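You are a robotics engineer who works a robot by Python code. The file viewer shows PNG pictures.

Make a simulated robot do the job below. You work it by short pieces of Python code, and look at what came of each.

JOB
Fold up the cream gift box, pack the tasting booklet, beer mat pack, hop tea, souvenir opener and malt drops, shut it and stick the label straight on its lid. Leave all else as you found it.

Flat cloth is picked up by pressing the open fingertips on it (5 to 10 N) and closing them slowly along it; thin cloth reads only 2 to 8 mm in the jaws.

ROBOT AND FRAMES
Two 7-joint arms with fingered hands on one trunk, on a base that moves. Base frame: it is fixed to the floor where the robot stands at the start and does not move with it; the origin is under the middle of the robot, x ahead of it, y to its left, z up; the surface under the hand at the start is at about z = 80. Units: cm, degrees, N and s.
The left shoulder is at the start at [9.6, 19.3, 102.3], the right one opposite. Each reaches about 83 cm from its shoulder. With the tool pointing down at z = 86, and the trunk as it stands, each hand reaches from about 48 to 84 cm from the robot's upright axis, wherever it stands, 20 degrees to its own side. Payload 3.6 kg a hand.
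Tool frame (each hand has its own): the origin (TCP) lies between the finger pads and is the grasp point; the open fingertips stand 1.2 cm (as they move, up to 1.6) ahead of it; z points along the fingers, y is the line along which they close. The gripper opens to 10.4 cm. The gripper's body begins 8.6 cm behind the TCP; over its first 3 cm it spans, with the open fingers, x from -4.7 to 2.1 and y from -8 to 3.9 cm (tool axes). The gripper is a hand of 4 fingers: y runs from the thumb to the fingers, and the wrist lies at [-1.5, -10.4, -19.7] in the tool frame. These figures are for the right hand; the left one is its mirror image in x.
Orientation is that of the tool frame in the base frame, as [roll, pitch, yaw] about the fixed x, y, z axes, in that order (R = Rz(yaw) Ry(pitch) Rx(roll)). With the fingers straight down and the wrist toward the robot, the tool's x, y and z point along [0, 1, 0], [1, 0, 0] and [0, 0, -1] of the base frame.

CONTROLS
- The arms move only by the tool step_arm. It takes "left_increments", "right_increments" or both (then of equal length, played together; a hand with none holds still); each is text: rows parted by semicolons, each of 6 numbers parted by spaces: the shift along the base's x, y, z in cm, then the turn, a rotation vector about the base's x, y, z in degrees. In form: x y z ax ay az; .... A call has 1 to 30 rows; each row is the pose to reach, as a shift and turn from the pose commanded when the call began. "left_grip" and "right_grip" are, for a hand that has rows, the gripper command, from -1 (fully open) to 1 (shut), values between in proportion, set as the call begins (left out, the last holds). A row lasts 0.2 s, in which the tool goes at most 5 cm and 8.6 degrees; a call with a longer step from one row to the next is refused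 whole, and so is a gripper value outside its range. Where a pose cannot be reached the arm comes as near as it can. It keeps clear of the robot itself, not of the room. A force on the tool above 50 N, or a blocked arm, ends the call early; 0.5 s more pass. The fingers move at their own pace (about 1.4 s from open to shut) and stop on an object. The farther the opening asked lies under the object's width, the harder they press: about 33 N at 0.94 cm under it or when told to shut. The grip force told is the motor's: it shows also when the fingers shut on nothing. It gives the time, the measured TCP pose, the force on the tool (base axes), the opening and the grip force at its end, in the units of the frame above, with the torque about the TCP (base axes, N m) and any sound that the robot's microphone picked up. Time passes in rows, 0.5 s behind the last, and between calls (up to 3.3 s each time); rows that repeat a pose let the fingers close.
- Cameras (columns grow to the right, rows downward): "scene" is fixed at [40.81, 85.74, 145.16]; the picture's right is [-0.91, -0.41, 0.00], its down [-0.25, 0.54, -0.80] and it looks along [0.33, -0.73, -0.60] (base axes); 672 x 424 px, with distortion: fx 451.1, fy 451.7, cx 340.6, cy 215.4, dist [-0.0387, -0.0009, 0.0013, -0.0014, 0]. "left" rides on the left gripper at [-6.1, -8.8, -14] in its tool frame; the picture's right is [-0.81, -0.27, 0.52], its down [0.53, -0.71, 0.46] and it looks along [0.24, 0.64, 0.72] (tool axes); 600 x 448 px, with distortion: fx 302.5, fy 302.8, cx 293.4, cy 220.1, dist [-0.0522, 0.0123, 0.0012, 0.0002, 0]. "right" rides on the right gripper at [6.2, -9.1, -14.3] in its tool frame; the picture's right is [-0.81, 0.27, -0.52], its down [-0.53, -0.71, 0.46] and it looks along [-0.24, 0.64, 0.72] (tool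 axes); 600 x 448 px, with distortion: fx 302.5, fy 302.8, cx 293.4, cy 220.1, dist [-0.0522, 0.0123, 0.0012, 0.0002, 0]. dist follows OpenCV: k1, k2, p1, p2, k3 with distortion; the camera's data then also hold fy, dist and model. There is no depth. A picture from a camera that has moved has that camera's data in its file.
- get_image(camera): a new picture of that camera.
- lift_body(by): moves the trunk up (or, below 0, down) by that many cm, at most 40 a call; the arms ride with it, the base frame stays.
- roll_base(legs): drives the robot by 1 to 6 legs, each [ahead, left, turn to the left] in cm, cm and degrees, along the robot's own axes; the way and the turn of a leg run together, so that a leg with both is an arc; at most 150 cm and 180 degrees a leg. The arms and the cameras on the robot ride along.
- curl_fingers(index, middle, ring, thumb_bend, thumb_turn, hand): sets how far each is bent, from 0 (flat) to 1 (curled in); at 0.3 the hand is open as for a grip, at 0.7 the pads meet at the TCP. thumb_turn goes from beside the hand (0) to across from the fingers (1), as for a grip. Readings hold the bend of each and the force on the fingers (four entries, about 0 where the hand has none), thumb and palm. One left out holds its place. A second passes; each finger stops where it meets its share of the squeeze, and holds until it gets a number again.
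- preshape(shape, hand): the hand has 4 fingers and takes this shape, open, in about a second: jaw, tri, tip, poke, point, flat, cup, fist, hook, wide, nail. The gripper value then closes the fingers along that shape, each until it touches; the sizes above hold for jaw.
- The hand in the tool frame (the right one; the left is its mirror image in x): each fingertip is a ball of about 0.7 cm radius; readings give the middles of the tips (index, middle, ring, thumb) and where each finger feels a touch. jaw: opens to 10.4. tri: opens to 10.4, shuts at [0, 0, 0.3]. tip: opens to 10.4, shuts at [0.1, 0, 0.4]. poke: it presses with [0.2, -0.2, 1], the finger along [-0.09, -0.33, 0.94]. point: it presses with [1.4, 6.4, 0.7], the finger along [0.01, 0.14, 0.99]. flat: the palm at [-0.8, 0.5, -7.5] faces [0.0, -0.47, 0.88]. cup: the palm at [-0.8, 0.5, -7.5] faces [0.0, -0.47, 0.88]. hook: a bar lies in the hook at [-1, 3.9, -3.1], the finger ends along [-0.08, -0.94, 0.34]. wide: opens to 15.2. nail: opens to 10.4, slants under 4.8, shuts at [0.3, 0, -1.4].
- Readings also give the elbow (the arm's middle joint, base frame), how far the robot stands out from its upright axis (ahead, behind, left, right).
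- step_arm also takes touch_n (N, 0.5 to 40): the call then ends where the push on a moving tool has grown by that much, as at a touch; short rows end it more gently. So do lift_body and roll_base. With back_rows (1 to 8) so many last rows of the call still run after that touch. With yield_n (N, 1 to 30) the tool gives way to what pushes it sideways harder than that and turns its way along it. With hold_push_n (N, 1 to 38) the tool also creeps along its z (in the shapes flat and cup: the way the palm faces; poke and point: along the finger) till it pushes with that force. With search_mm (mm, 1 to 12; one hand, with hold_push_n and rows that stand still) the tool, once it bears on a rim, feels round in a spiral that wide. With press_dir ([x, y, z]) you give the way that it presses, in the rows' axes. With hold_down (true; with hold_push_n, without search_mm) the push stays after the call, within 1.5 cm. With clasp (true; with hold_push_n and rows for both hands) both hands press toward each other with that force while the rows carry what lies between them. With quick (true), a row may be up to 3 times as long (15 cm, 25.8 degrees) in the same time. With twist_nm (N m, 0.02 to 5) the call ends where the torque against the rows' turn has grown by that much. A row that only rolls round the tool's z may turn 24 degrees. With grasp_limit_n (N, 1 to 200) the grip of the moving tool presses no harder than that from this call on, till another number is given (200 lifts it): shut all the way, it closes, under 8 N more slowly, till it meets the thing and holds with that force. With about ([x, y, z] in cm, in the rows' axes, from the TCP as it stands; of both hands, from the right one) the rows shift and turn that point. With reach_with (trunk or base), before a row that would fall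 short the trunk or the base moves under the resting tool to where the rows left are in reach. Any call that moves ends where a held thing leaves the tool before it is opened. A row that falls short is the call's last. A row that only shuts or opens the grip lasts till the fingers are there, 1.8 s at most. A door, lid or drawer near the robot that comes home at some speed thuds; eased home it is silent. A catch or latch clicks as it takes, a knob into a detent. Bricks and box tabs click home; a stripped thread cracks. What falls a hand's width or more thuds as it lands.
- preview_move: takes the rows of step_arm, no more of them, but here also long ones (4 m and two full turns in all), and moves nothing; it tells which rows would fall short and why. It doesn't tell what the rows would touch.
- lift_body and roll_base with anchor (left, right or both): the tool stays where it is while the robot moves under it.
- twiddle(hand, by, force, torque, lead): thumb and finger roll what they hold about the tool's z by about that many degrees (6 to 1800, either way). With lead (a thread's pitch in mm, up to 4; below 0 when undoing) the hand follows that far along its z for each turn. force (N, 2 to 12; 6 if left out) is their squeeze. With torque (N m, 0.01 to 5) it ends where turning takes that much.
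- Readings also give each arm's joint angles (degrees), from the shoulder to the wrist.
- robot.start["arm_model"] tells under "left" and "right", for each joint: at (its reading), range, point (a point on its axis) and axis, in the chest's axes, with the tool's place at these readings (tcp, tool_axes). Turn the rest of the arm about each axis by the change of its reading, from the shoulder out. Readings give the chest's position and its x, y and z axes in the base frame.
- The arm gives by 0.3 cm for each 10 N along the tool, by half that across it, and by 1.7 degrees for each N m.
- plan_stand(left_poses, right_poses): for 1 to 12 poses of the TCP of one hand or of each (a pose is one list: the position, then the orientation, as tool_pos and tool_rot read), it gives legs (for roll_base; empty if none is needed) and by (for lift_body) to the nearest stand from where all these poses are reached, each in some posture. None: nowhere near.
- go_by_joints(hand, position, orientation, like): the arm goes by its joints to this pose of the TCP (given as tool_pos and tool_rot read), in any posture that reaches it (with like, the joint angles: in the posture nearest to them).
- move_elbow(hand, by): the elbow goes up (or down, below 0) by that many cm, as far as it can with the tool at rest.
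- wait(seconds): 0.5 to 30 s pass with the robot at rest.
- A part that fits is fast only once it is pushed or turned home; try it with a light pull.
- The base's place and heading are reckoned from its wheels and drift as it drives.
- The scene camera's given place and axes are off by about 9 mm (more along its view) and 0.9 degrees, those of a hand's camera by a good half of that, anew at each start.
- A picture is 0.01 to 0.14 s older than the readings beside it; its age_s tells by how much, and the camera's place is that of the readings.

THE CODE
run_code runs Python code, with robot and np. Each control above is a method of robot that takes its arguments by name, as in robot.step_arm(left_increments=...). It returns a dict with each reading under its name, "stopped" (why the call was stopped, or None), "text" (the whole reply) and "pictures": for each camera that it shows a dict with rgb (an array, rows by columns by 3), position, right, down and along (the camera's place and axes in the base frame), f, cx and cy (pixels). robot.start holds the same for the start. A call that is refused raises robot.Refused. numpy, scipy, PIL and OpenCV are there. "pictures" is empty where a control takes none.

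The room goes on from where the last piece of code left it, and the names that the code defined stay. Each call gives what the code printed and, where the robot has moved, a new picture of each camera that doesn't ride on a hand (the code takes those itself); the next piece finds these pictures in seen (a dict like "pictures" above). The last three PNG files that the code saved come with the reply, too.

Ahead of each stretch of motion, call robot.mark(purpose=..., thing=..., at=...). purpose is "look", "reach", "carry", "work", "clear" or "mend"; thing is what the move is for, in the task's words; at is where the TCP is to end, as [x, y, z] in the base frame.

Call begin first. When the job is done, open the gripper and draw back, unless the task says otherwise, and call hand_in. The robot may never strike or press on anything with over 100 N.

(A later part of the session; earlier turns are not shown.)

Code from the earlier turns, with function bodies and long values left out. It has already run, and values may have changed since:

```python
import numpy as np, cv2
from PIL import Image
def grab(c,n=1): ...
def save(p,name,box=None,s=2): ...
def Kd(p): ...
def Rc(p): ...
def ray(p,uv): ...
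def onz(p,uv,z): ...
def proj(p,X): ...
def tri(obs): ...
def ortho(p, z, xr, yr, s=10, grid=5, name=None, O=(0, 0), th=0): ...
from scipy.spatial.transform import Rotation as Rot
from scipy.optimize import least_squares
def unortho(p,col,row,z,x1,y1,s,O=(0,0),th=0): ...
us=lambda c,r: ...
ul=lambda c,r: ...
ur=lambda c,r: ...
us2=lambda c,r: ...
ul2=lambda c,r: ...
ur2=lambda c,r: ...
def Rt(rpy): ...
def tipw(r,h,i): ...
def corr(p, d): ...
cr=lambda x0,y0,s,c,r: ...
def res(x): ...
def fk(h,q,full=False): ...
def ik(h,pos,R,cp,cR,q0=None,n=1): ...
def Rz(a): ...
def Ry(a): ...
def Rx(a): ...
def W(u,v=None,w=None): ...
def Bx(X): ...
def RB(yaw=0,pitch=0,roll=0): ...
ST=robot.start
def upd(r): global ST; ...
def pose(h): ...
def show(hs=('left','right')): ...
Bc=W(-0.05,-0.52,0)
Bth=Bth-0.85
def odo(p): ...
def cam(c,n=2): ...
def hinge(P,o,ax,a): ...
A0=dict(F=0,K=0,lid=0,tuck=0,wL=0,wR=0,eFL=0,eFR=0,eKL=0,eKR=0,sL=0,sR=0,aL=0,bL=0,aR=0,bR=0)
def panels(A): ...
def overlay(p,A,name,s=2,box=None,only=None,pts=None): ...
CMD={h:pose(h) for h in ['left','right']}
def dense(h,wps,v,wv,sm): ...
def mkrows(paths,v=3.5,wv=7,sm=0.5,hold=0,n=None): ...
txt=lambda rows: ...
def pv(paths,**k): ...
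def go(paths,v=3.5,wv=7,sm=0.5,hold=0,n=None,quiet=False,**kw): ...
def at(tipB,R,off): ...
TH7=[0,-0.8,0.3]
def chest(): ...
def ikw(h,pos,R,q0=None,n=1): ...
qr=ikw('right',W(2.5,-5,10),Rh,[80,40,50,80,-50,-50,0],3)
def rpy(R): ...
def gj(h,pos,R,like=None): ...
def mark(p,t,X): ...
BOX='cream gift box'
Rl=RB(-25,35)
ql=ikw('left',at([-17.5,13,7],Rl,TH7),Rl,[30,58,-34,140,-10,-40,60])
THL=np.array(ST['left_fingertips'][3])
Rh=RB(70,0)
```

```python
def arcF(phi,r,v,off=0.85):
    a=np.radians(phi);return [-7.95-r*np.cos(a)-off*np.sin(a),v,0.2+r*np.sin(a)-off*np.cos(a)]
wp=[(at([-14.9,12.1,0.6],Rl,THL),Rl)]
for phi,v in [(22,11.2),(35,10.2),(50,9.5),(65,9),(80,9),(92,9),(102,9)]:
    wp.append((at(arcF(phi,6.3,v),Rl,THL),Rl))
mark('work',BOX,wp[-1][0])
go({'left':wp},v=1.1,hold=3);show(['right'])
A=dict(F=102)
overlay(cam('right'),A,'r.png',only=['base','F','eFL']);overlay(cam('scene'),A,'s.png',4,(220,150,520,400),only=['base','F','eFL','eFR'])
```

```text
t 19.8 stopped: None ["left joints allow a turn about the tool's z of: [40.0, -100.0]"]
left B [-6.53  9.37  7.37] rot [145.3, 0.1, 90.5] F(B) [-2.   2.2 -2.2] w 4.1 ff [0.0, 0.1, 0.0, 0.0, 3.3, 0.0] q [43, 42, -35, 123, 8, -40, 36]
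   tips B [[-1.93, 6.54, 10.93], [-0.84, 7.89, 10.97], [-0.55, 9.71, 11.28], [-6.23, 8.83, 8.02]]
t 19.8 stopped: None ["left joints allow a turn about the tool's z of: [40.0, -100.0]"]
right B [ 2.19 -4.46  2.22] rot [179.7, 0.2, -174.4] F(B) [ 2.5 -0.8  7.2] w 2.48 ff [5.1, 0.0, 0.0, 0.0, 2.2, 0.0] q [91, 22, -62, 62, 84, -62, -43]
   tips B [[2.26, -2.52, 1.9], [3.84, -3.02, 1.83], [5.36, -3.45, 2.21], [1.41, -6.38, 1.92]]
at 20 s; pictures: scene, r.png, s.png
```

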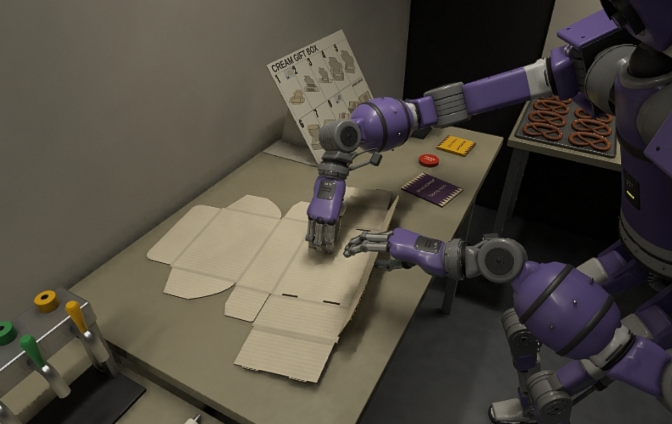

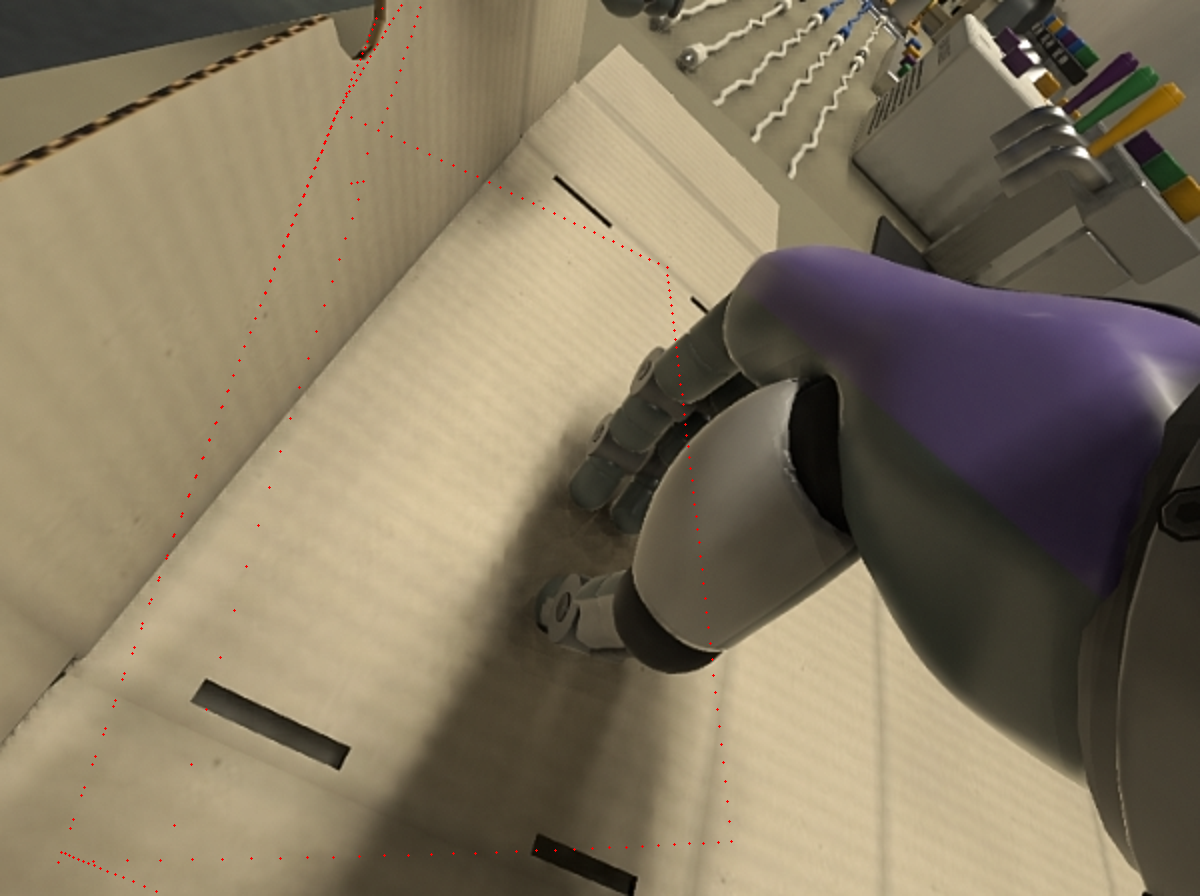

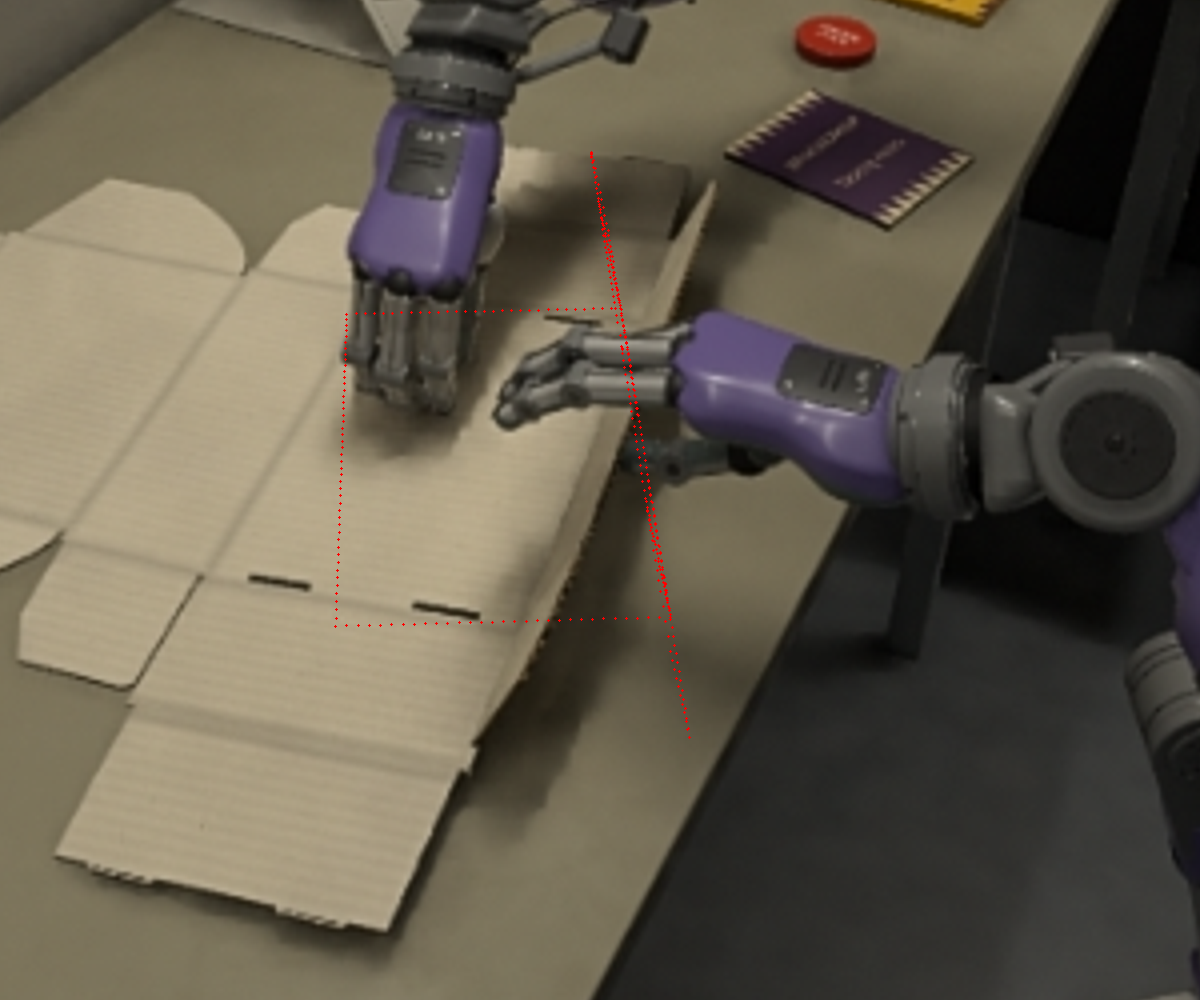

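```python
def xf(name,P,A):
    A={**A0,**A};z=0.1;P=np.array(P,float).reshape(-1,2);P=np.c_[P,np.full(len(P),z)]
    s=1 if name.endswith('L') else -1;n='L' if s>0 else 'R';ax=[s,0,0]
    hF=lambda P:hinge(P,[-7.95,0,z],[0,1,0],A['F']);hK=lambda P:hinge(P,[7.95,0,z],[0,-1,0],A['K'])
    hL=lambda P:hK(hinge(P,[15.8,0,z],[0,-1,0],A['lid']))
    hs=lambda P:hinge(P,[0,s*11.95,z],ax,A['s'+n]);ha=lambda P:hs(hinge(P,[0,s*20,z],ax,A['a'+n]))
    if name=='base': return P
    if name=='F': return hF(P)
    if name=='K': return hK(P)
    if name=='lid': return hL(P)
    if name=='tuck': return hL(hinge(P,[31.25,0,z],[0,-1,0],A['tuck']))
    if name[0]=='w': return hL(hinge(P,[0,s*11.1,z],ax,A[name]))
    if name[:2]=='eK': return hK(hinge(P,[0,s*11.8,z],ax,A[name]))
    if name[:2]=='eF': return hF(hinge(P,[0,s*11.8,z],ax,A[name]))
    if name[0]=='s': return hs(P)
    if name[0]=='a': return ha(P)
    if name[0]=='b': return ha(hinge(P,[0,s*20.7,z],ax,A[name]))
FLAT={k:v[:,:2] for k,v in panels({}).items()}
A=dict(A0,x=Bc[0],y=Bc[1],z=80.1,yaw=Bth,pitch=0,roll=0)
def world(name,P,A):
    R=Rz(A['yaw'])@Ry(A['pitch'])@Rx(A['roll']);return xf(name,P,A)@R.T+[A['x'],A['y'],A['z']]
def overlay(p,A,name,s=2,box=None,only=None,pts=None):
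    im=np.array(Image.fromarray(p['rgb']).resize((p['rgb'].shape[1]*s,p['rgb'].shape[0]*s),Image.BICUBIC))
    if A is not None:
      for k,Pn in FLAT.items():
        if only and k not in only: continue
        Pn=np.vstack([Pn,Pn[:1]])
        Q=np.vstack([a+(b-a)*np.linspace(0,1,max(2,int(np.linalg.norm(b-a)*2)))[:,None] for a,b in zip(Pn[:-1],Pn[1:])])
        X=world(k,Q,A);C=(X-p['position'])@Rc(p).T;ok=(C[:,2]>1)&(np.hypot(C[:,0],C[:,1])<1.5*C[:,2])
        if ok.any():
            for q in (proj(p,X[ok])+.5)*s-.5: cv2.circle(im,(int(round(q[0])),int(round(q[1]))),1,(255,0,0) if k[0] not in 'ewt' else (0,80,255),-1)
    if pts is not None:
        for q in (proj(p,pts)+.5)*s-.5: cv2.circle(im,(int(round(q[0])),int(round(q[1]))),3,(0,255,0),1)
    im=Image.fromarray(im)
    if box: im=im.crop([b*s for b in box])
    im.save(name)
def fit(A,free,obs):
    # obs: (cam, panel, flat point or [p1,p2] line, pixel)
    def f(x):
        B={**A,**dict(zip(free,x))};r=[]
        for p,k,q,uv in obs:
            X=world(k,q,B)
            if len(X)==1: r+=list(proj(p,X)[0]-uv)
            else:
                n=np.cross(X[0]-p['position'],X[1]-p['position']);r.append(p['f']*(ray(p,uv)[0]@n)/np.linalg.norm(n))
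        return np.r_[r,0.01*(x-x0)]
    x0=np.array([A[k] for k in free],float);s=least_squares(f,x0,loss='soft_l1')
    B={**A,**dict(zip(free,s.x))};print({k:round(float(B[k]),2) for k in free},'res',s.fun[:-len(free)].round(1));return B
def setB(A):
    global Bc,Bth
    Bc=np.array([A['x'],A['y'],80.1]);Bth=A['yaw']
Cs,Cr,Cl=cam('scene'),cam('right'),cam('left')
s4=lambda c,r:cr(220,150,4,c,r);h2=lambda c,r:cr(0,0,2,c,r)
obs=[(Cs,'base',(4.2,11.48),s4(280,582)),(Cs,'base',(-4.2,11.48),s4(446,610)),(Cs,'base',(-4.2,-11.48),s4(573,320)),
(Cs,'bL',(7.35,28.35),s4(57,856)),(Cs,'bL',(-7.35,28.35),s4(388,930)),(Cs,'eKL',(14,19.33),s4(20,660)),(Cs,'wR',(28.2,-17.95),s4(110,180)),(Cs,'lid',(15.8,-11.1),s4(245,270)),(Cs,'lid',(15.8,11.1),s4(62,537)),
(Cr,'base',(-4.2,11.48),h2(583,201)),(Cr,'base',(-4.2,-11.48),h2(271,724)),(Cr,'base',(-8,-11.95),h2(78,658)),(Cr,'base',(-8,11.95),h2(523,137)),(Cr,'bL',(-7.35,28.35),h2(621,45)),(Cr,'bL',(7.35,28.35),h2(778,205)),(Cr,'F',(-15.8,-1),h2(333,17)),(Cr,'F',[(-15.8,-1),(-15.8,-10)],h2(0,175))]
A['F']=70
A=fit(A,['x','y','z','yaw','pitch','roll','F','K','sL'],obs)
overlay(Cs,A,'s.png',3,(120,150,520,410));overlay(Cl,A,'l.png')
```

```text
{'x': 71.75, 'y': 21.03, 'z': 80.5, 'yaw': 6.21, 'pitch': 5.22, 'roll': 0.98, 'F': 62.89, 'K': 6.89, 'sL': -0.84} res [ 0.9  0.5  0.7  0.3  0.   1.6  1.2 -0.   1.2 -0.1  0.8 -0.7 -0.2  0.1
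  0.4  2.5  2.3 -1.9  1.4  0.7  2.3 -0.9 -0.5  0.3 -0.4  0.8  0.3  0.4
  1.3  0.6 -0.1 -1.6  0.8]
at 20 s; pictures: s.png, l.png
```

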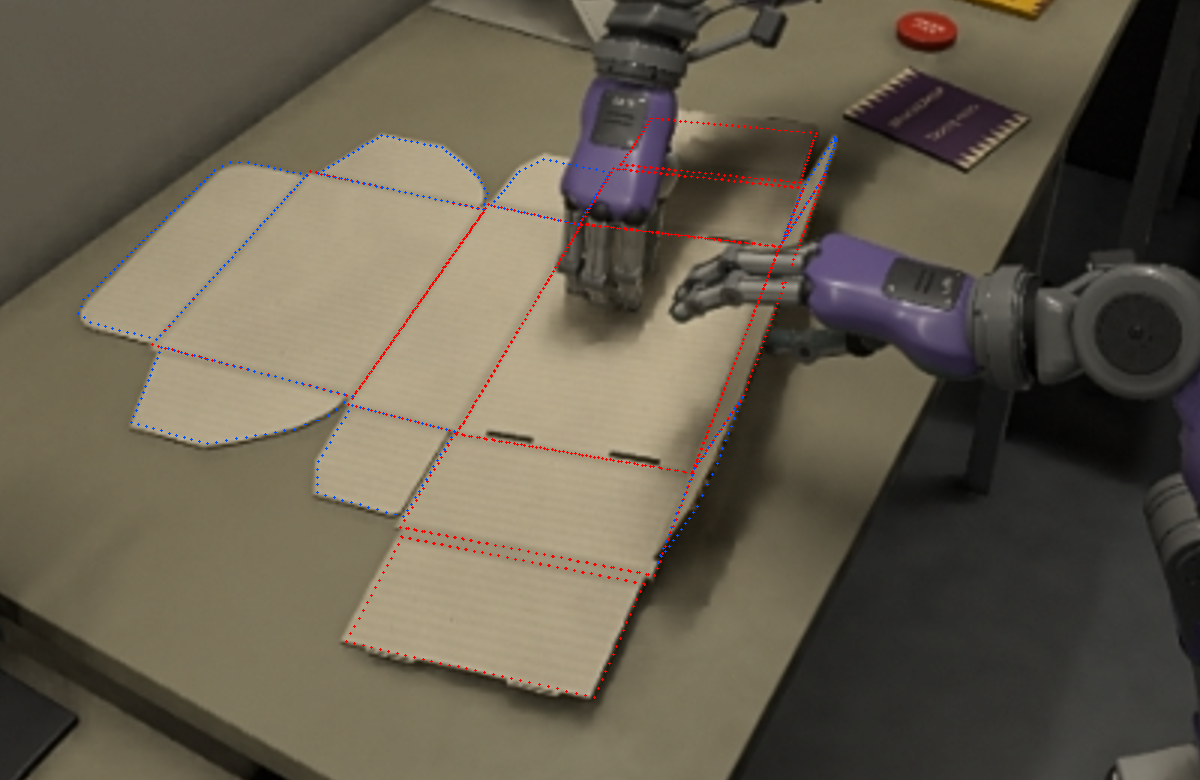

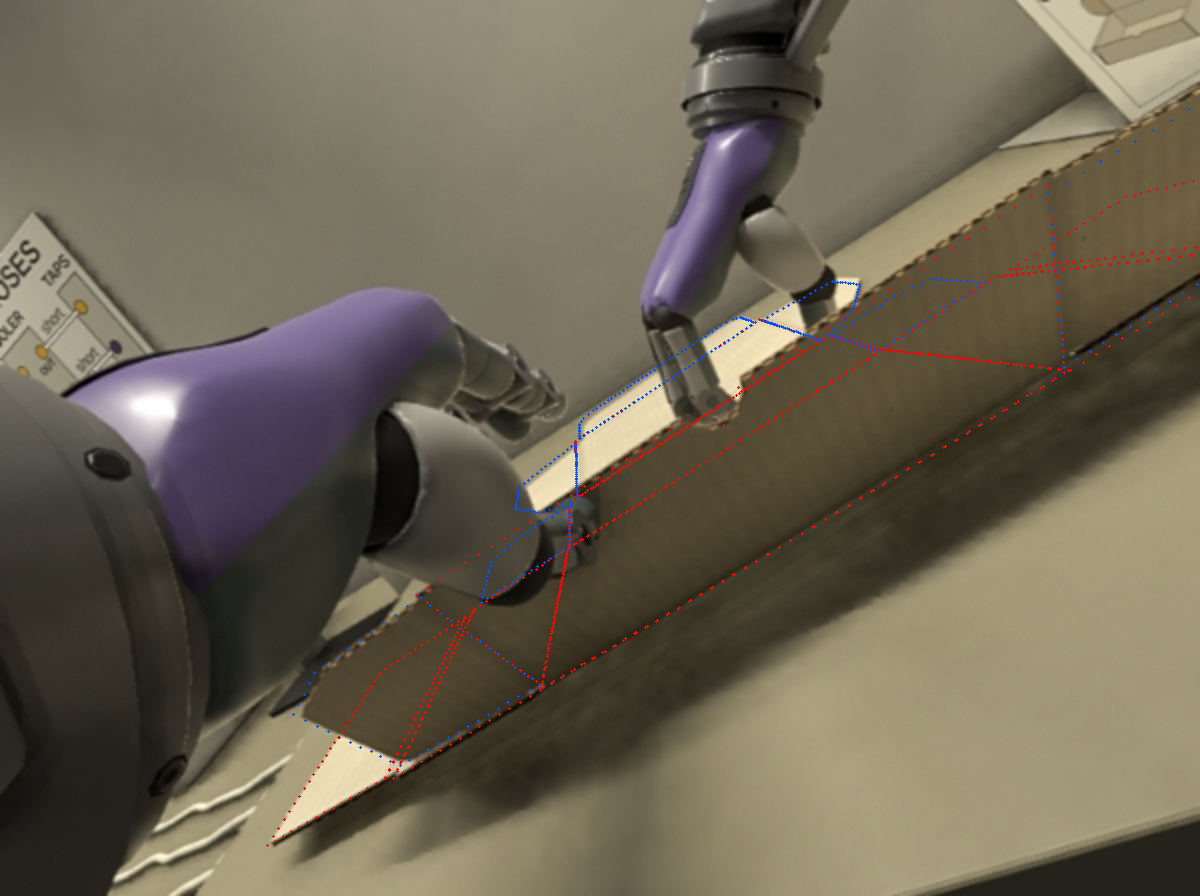

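```python
setB(A);show();print(ST['left_fingertips'],ST['left_bend'],ST['right_fingertips'],ST['right_bend'])
mark('work',BOX,CMD['left'][0]+[0,0,-2])
go({'left':[(CMD['left'][0]+[0,0,-2.0],Rl)]},v=0.7)
CMD['right']=pose('right')
go({'right':[CMD['right']]},hold=4,hold_push_n=20,hold_down=True);show(['left'])
print(ST['left_fingertips'],ST['left_bend'],ST['right_fingertips'],ST['right_bend'])
Cs,Cr,Cl=cam('scene'),cam('right'),cam('left')
A.update(pitch=0,roll=0,z=80.1,K=0,F=68)
overlay(Cs,A,'s.png',3,(120,150,520,410));overlay(Cr,A,'r.png')
```

```text
t 19.8 stopped: None ["left joints allow a turn about the tool's z of: [40.0, -100.0]"]
left B [-11.87   5.82   7.27] rot [145.3, 0.1, 90.5] F(B) [-2.6  1.4 -2.2] w 4.1 ff [0.0, 0.1, 0.0, 0.0, 3.3, 0.0] q [43, 42, -35, 123, 8, -40, 36]
   tips B [[-6.59, 4.66, 10.83], [-6.01, 6.29, 10.87], [-6.33, 8.11, 11.18], [-11.41, 5.42, 7.92]]
right B [ 0.9  -4.38  2.12] rot [179.7, 0.2, -174.4] F(B) [2.6 0.1 7.2] w 2.48 ff [5.1, 0.0, 0.0, 0.0, 2.2, 0.0] q [91, 22, -62, 62, 84, -62, -43]
   tips B [[0.33, -2.52, 1.8], [1.99, -2.48, 1.73], [3.57, -2.39, 2.11], [0.8, -6.44, 1.82]]
[[-0.64, 6.44, 0.13], [1.04, 6.81, 0.33], [2.82, 6.57, -0.21], [-0.36, 0.78, -0.25]] [0.26, 0.25, 0.25, 0.81, 1.0] [[0.59, 1.85, 0.33], [-1.07, 1.91, 0.4], [-2.65, 2.02, 0.03], [0.08, -2.07, 0.29]] [0.62, 0.61, 0.61, 0.6, 1.0]
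t 20.9 stopped: None ["left joints allow a turn about the tool's z of: [40.0, -100.0]"]
left B [-11.92   5.77   5.3 ] rot [145.0, 0.1, 90.5] F(B) [-1.7  1.6 -1. ] w 3.92 ff [0.0, 0.0, 0.1, 0.1, 2.0, 0.1] q [42, 41, -36, 120, 5, -36, 37]
   tips B [[-6.66, 4.61, 8.89], [-6.07, 6.24, 8.93], [-6.4, 8.06, 9.24], [-11.34, 5.36, 6.21]]
right off by 0.23 0.3
t 22.3 stopped: None ["right joints allow a turn about the tool's z of: [150.0, -30.0]"]
right B [ 0.89 -4.51  1.4 ] rot [-179.9, 0.1, -174.5] F(B) [-1.5 -4.  22.6] w 2.16 ff [1.3, 0.0, 0.0, 0.1, 21.1, 0.0] q [91, 22, -62, 60, 84, -62, -44]
   tips B [[0.43, -2.6, 0.96], [1.98, -2.61, 1.0], [3.56, -2.52, 1.37], [0.84, -6.53, 1.07]]
t 22.3 stopped: None ["right joints allow a turn about the tool's z of: [150.0, -30.0]"]
left B [-11.99   5.74   5.34] rot [145.0, 0.1, 90.5] F(B) [-2.   0.1 -1.4] w 4.01 ff [0.0, 0.0, 0.0, 0.1, 2.2, 0.0] q [42, 41, -36, 120, 5, -36, 37]
   tips B [[-6.73, 4.57, 8.93], [-6.15, 6.2, 8.97], [-6.47, 8.03, 9.28], [-11.42, 5.33, 6.25]]
[[-0.64, 6.44, 0.13], [1.04, 6.81, 0.33], [2.82, 6.57, -0.21], [-0.35, 1.02, -0.39]] [0.26, 0.25, 0.25, 0.83, 0.97] [[0.48, 1.9, 0.44], [-1.07, 1.91, 0.4], [-2.65, 2.02, 0.03], [0.02, -2.02, 0.33]] [0.61, 0.61, 0.61, 0.62, 1.0]
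at 22 s; pictures: scene, s.png, r.png
```

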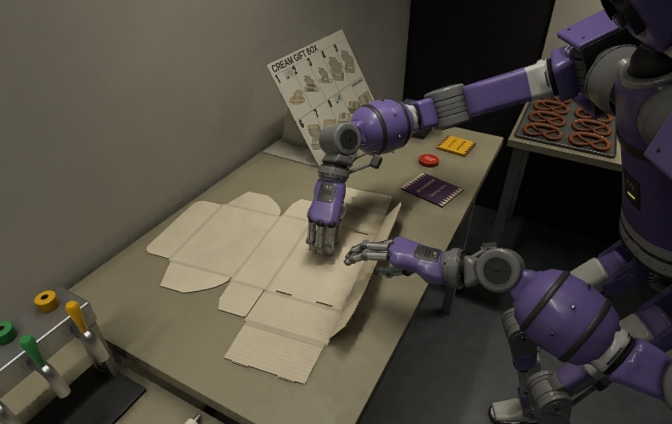

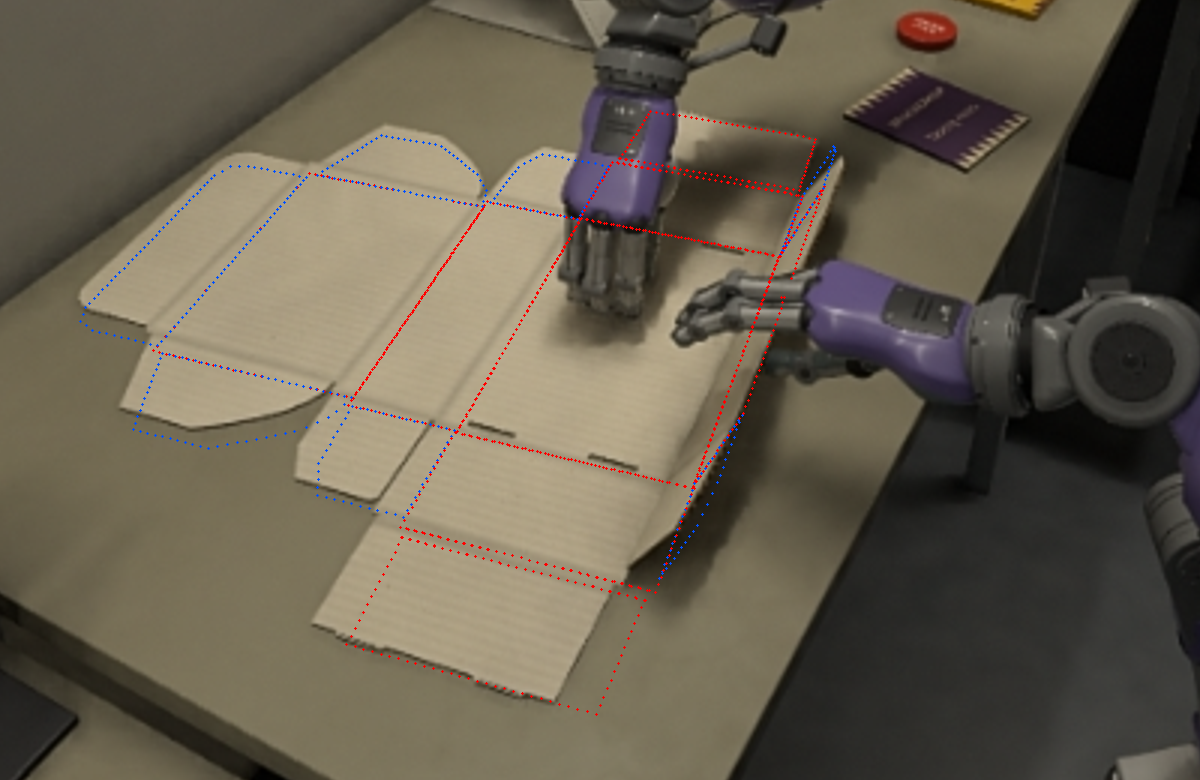

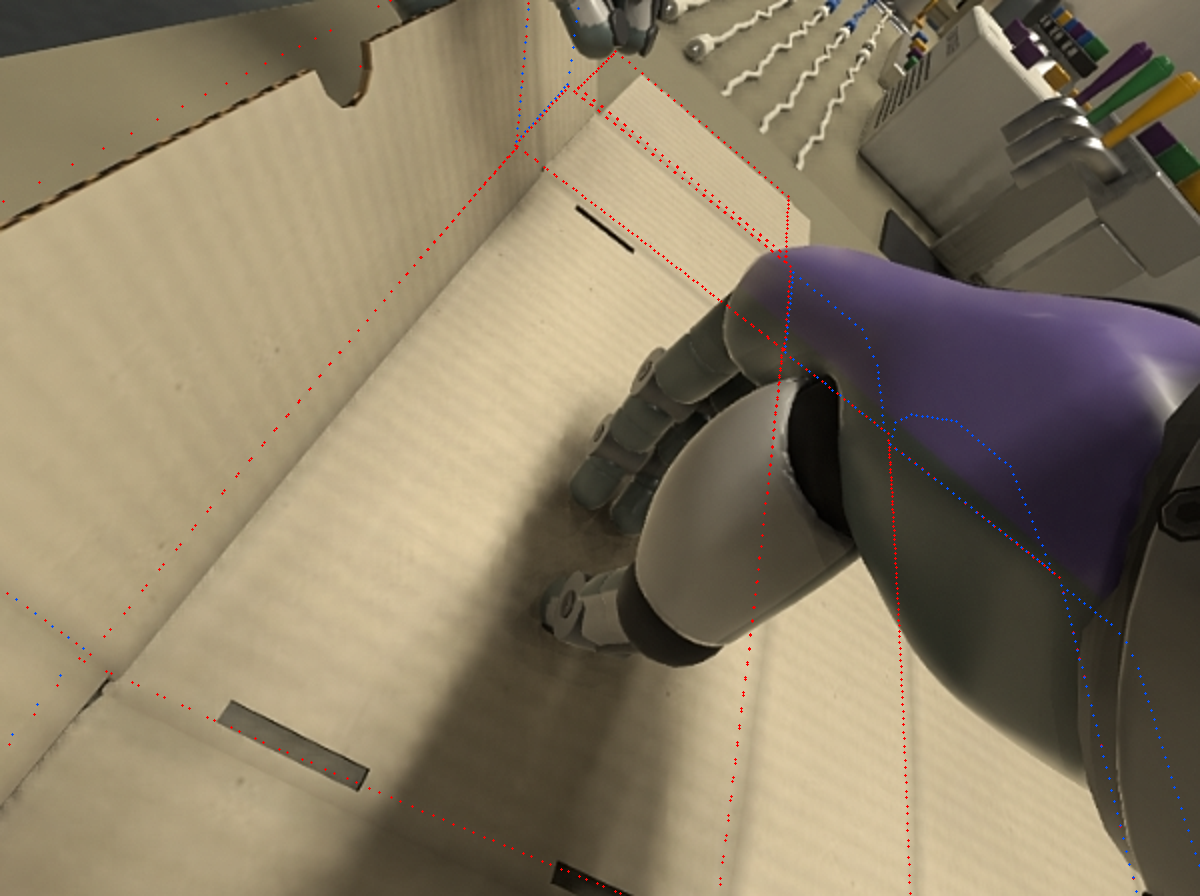

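```python
s3=lambda c,r:cr(120,150,3,c,r)
obs=[(Cs,'base',(4.2,11.48),s3(492,429)),(Cs,'base',(-4.2,11.48),s3(613,462)),(Cs,'base',(-4.2,-11.48),s3(723,249)),
(Cs,'bL',(7.35,28.35),s3(313,623)),(Cs,'bL',(-7.35,28.35),s3(555,700)),(Cs,'eKL',(14,19.33),s3(296,479)),(Cs,'wR',(28.2,-17.95),s3(386,125)),(Cs,'wL',(28.2,17.95),s3(121,407)),(Cs,'wL',(22.6,17.95),s3(192,428)),(Cs,'lid',(31.25,11.1),s3(148,330)),(Cs,'lid',(15.8,11.1),s3(333,383)),
(Cr,'base',(-4.2,11.48),h2(605,229)),(Cr,'base',(-4.2,-11.48),h2(293,745)),(Cr,'base',(-8,-11.95),h2(112,678)),(Cr,'base',(-8,11.95),h2(545,170)),(Cr,'bL',(-7.35,28.35),h2(641,73)),(Cr,'F',(-15.8,-1),h2(315,72)),(Cr,'F',(-15.8,1),h2(368,42)),(Cr,'F',[(-15.8,-1),(-15.8,-10)],h2(0,228))]
A=fit(A,['x','y','z','yaw','F','K','sL'],obs)
setB(A);show()
```

```text
{'x': 72.88, 'y': 20.75, 'z': 79.74, 'yaw': 3.79, 'F': 57.99, 'K': 1.13, 'sL': 0.84} res [ 0.8  1.2  0.6  1.  -0.2  0.8  1.1 -0.3  0.6 -0.   1.  -0.  -0.  -0.2
  0.9 -0.3  1.1  0.   0.1 -0.2  2.5  0.5  0.6  1.9  2.2 -0.5  0.   0.8
 -1.3  2.7  2.3  0.9  1.  -2.8 -0.5  0.2 -0.6]
t 22.3 stopped: None ["right joints allow a turn about the tool's z of: [150.0, -30.0]"]
left B [-13.33   5.58   5.34] rot [145.0, 0.1, 90.5] F(B) [-2.   0.  -1.4] w 4.01 ff [0.0, 0.0, 0.0, 0.1, 2.2, 0.0] q [42, 41, -36, 120, 5, -36, 37]
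   tips B [[-8.03, 4.64, 8.93], [-7.51, 6.3, 8.97], [-7.92, 8.1, 9.28], [-12.74, 5.2, 6.25]]
right B [-0.03 -4.11  1.4 ] rot [-179.9, 0.1, -174.5] F(B) [-1.4 -4.  22.6] w 2.16 ff [1.3, 0.0, 0.0, 0.1, 21.1, 0.0] q [91, 22, -62, 60, 84, -62, -44]
   tips B [[-0.57, -2.22, 0.96], [0.98, -2.17, 1.0], [2.56, -2.01, 1.37], [0.01, -6.13, 1.07]]
at 22 s; pictures: none, as the robot has not moved
```

```python
def setB(A):
    global Bc,Bth
    Bc=np.array([A['x'],A['y'],79.8]);Bth=A['yaw']
setB(A)
Rl=CMD['left'][1]
tipB=Bx(tipw(ST,'left',3));off=np.array(ST['left_fingertips'][3])
mark('work',BOX,at(arcF(35,6.0,4),Rl,THL))
go({'left':[(at(tipB+[-1.6,0,-1.4],Rl,off),Rl),(at(arcF(35,6.0,4.0,1.2),Rl,THL),Rl)]},v=1.2)
print(ST['left_fingertips'],ST['left_bend'])
Cs,Cr,Cl=cam('scene'),cam('right'),cam('left')
overlay(Cs,A,'s.png',3,(120,150,520,410));overlay(Cr,A,'r.png')
```

```text
t 24.0 stopped: None ["left joints allow a turn about the tool's z of: [300.0, -80.0]"]
left B [-12.92   4.44   3.48] rot [145.0, 0.0, 90.5] F(B) [-1.8  1.1 -2.3] w 3.85 ff [0.0, 0.1, 0.1, 0.0, 2.4, 0.1] q [40, 38, -36, 117, 2, -34, 37]
   tips B [[-7.61, 3.5, 7.07], [-7.1, 5.15, 7.12], [-7.5, 6.96, 7.42], [-12.3, 3.97, 4.52]]
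[[-0.64, 6.44, 0.13], [1.04, 6.81, 0.33], [2.82, 6.57, -0.21], [-0.44, 1.12, -0.48]] [0.26, 0.25, 0.25, 0.84, 0.84]
at 24 s; pictures: scene, s.png, r.png
```

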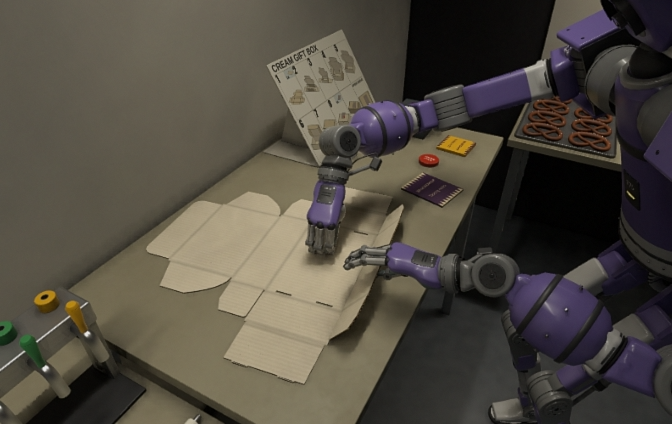

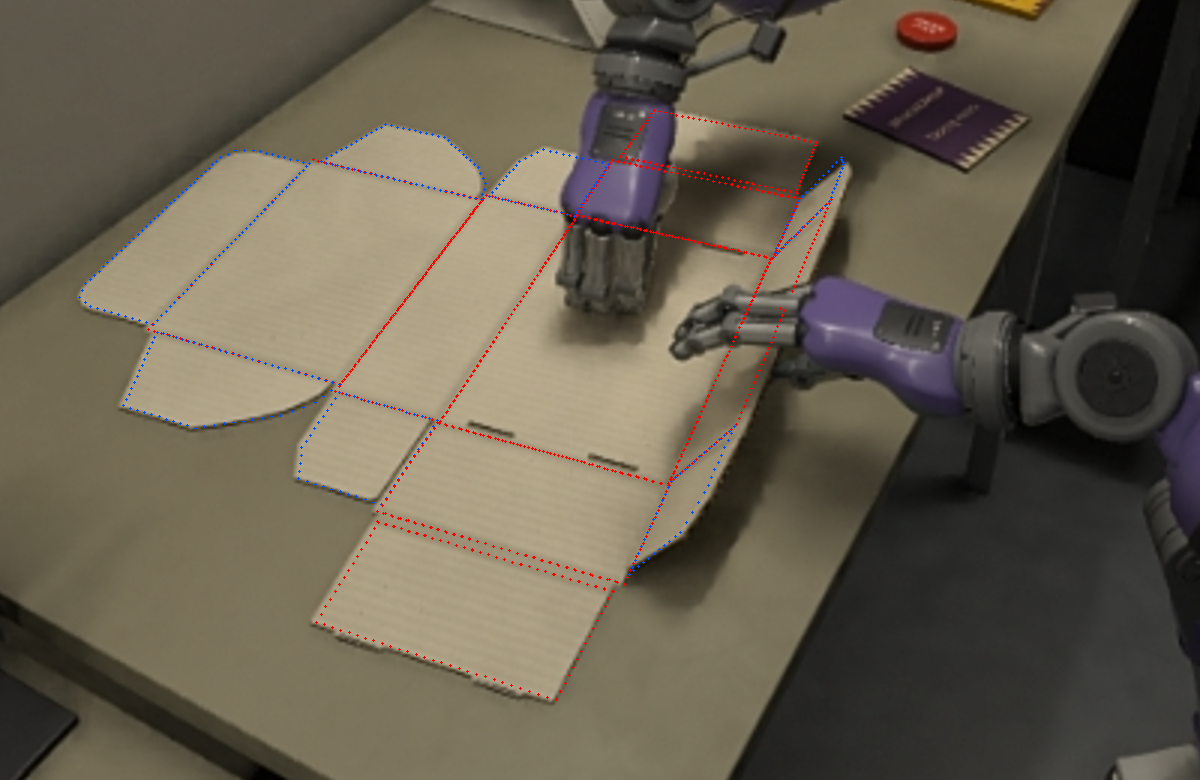

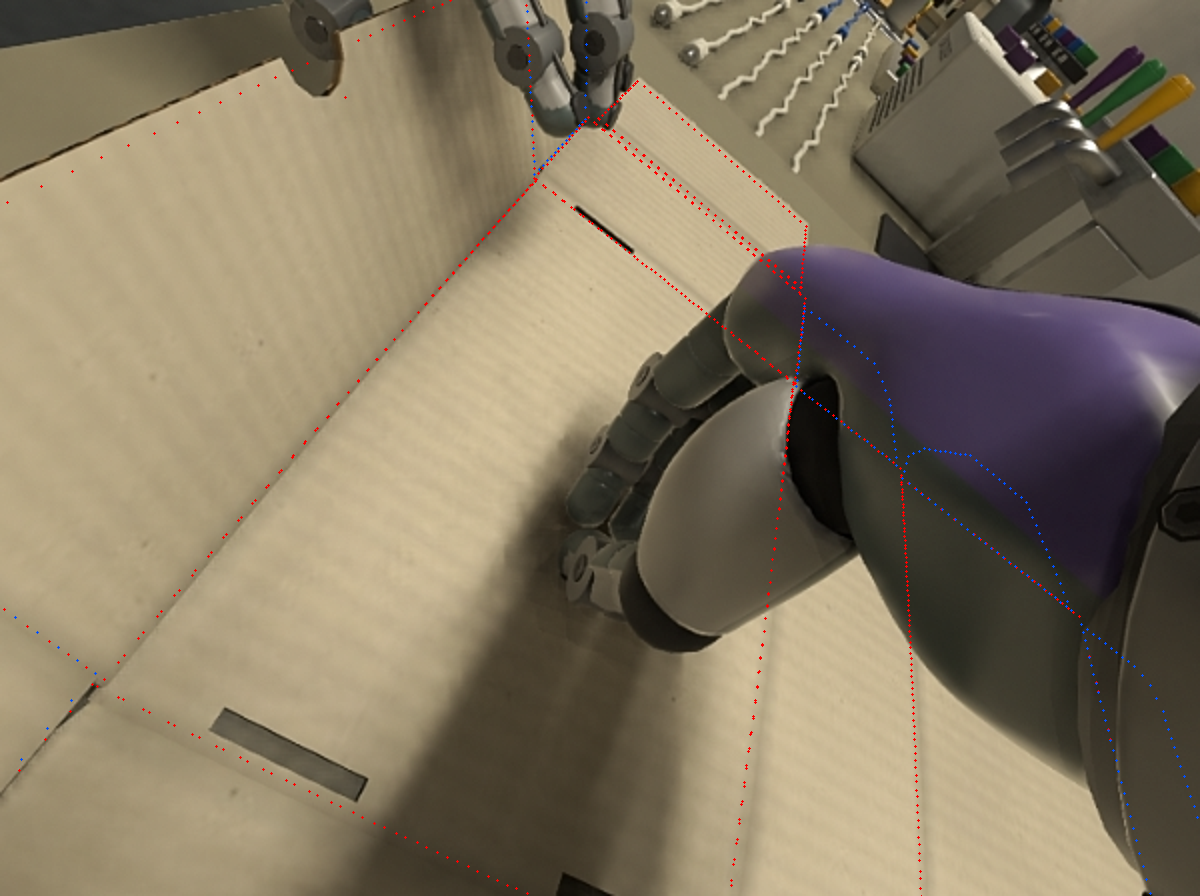

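```python
show(['right']);print(ST['right_bend'])
off=np.array(ST['left_fingertips'][3])
wp=[(at(arcF(phi,5.9,4.3,1.0),Rl,off),Rl) for phi in [65,77,90,102,114,125]]
mark('work',BOX,wp[-1][0])
go({'left':wp},v=0.9,hold=3);show(['right']);print(ST['left_bend'])
Cs,Cr,Cl=cam('scene'),cam('right'),cam('left')
A['F']=125
overlay(Cs,A,'s.png',3,(120,150,520,410));overlay(Cr,A,'r.png')
```

```text
t 24.0 stopped: None ["left joints allow a turn about the tool's z of: [300.0, -80.0]"]
right B [-0.04 -3.73  1.4 ] rot [179.1, 0.1, -174.5] F(B) [ 1.2  0.2 16.9] w 2.04 ff [6.6, 3.0, 0.0, 0.0, 7.6, 0.1] q [90, 21, -62, 60, 84, -61, -45]
   tips B [[-0.71, -2.69, 1.32], [1.05, -2.43, 1.19], [2.55, -1.63, 1.41], [-0.11, -4.41, 1.35]]
[0.7, 0.67, 0.61, 0.65, 1.0]
t 27.0 stopped: None ["left joints allow a turn about the tool's z of: [40.0, -80.0]"]
left B [-6.07  4.73  4.86] rot [144.9, 0.2, 90.2] F(B) [-4.3 -0.3  1.3] w 3.87 ff [0.0, 0.1, 0.0, 0.0, 4.4, 0.0] q [53, 31, -41, 105, 8, -34, 33]
   tips B [[-0.78, 3.77, 8.46], [-0.26, 5.42, 8.5], [-0.65, 7.23, 8.8], [-5.59, 4.24, 5.82]]
t 27.0 stopped: None ["left joints allow a turn about the tool's z of: [40.0, -80.0]"]
right B [ 0.01 -3.95  1.64] rot [-179.9, 0.2, -174.3] F(B) [ 0.1 -1.9 20. ] w 2.43 ff [0.0, 0.0, 0.0, 0.0, 19.8, 0.1] q [91, 21, -62, 60, 84, -62, -44]
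   tips B [[-0.63, -2.05, 1.23], [1.02, -1.98, 1.27], [2.59, -1.84, 1.62], [0.05, -6.08, 1.39]]
[0.26, 0.25, 0.25, 0.95, 0.84]
at 27 s; pictures: scene, s.png, r.png
```

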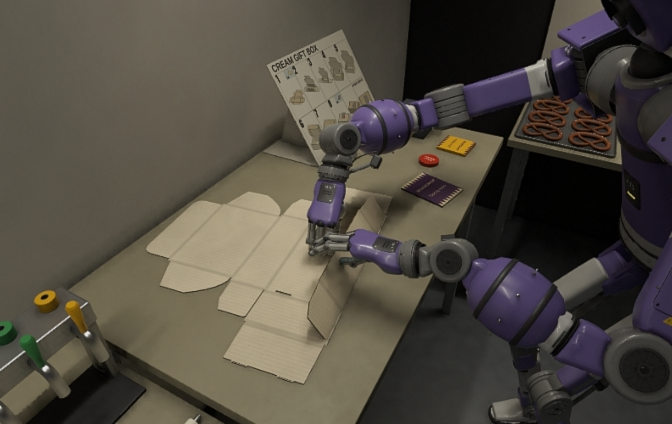

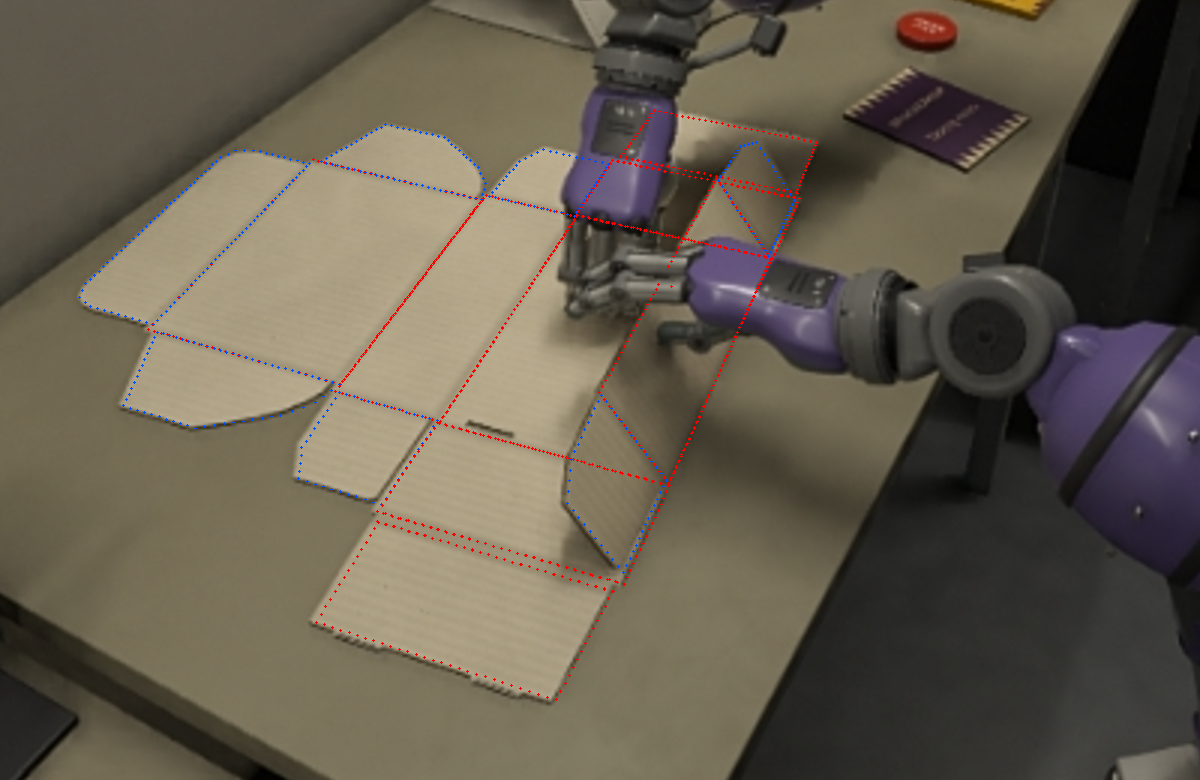

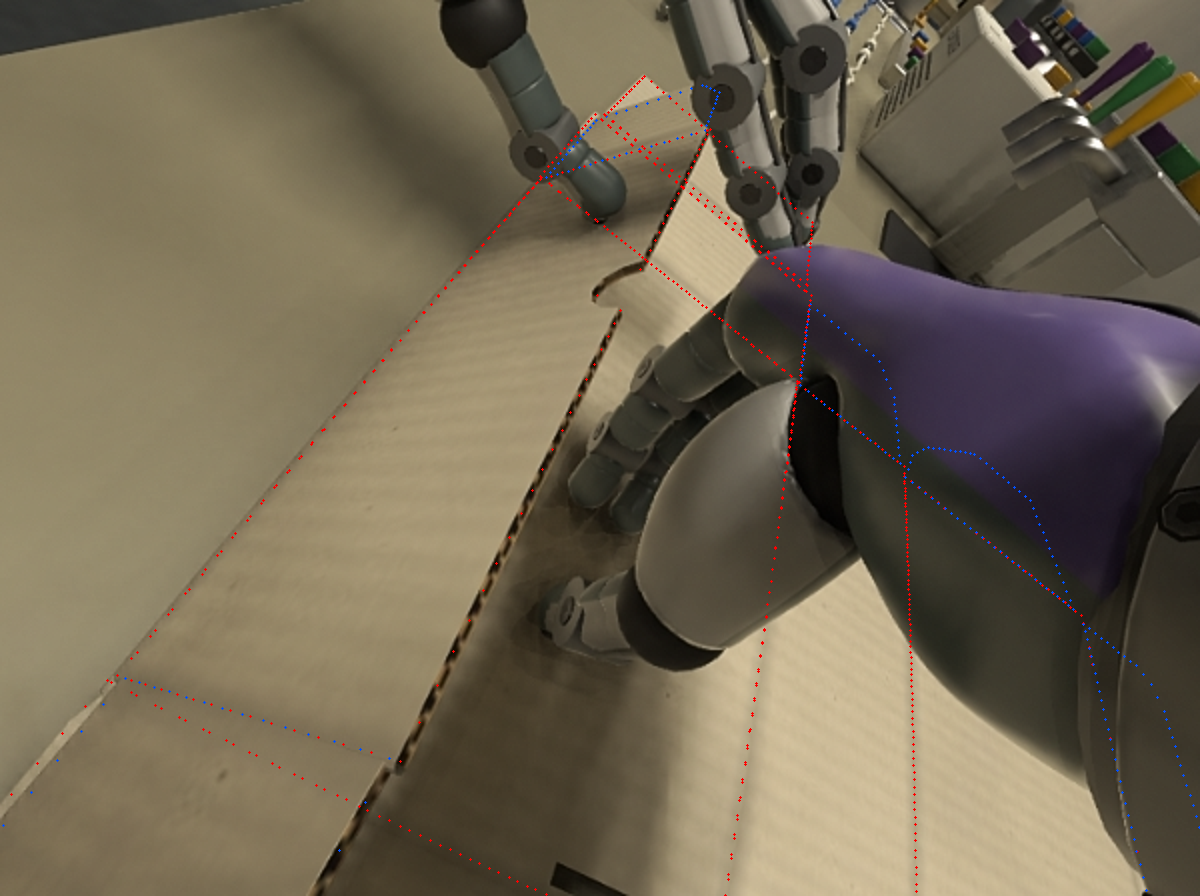

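```python
Rl2=RB(0,20)
mark('clear',BOX,W(-9.8,4.8,7.2))
go({'left':[(W(-8.2,4.8,6.2),Rl),(W(-9.8,4.8,7.2),Rl2)]},v=0.8,wv=3,left_grip=-0.25,hold=3)
Cs,Cr,Cl=cam('scene'),cam('right'),cam('left')
A['F']=90
overlay(Cs,A,'s.png',3,(120,150,520,410));overlay(Cr,A,'r.png')
```

```text
t 30.8 stopped: None ["left joints allow a turn about the tool's z of: [210.0, -120.0]"]
left B [-9.75  4.76  7.12] rot [160.0, -0.1, 93.8] F(B) [ 0.1  0.5 -0.5] w 6.42 ff [0.0, 0.1, 0.1, 0.0, 0.0, 0.0] q [61, 35, -43, 115, 20, -61, 34]
   tips B [[-5.91, 4.19, 8.09], [-5.87, 5.86, 8.14], [-5.98, 7.46, 8.43], [-13.45, 4.69, 5.47]]
at 31 s; pictures: scene, s.png, r.png
```

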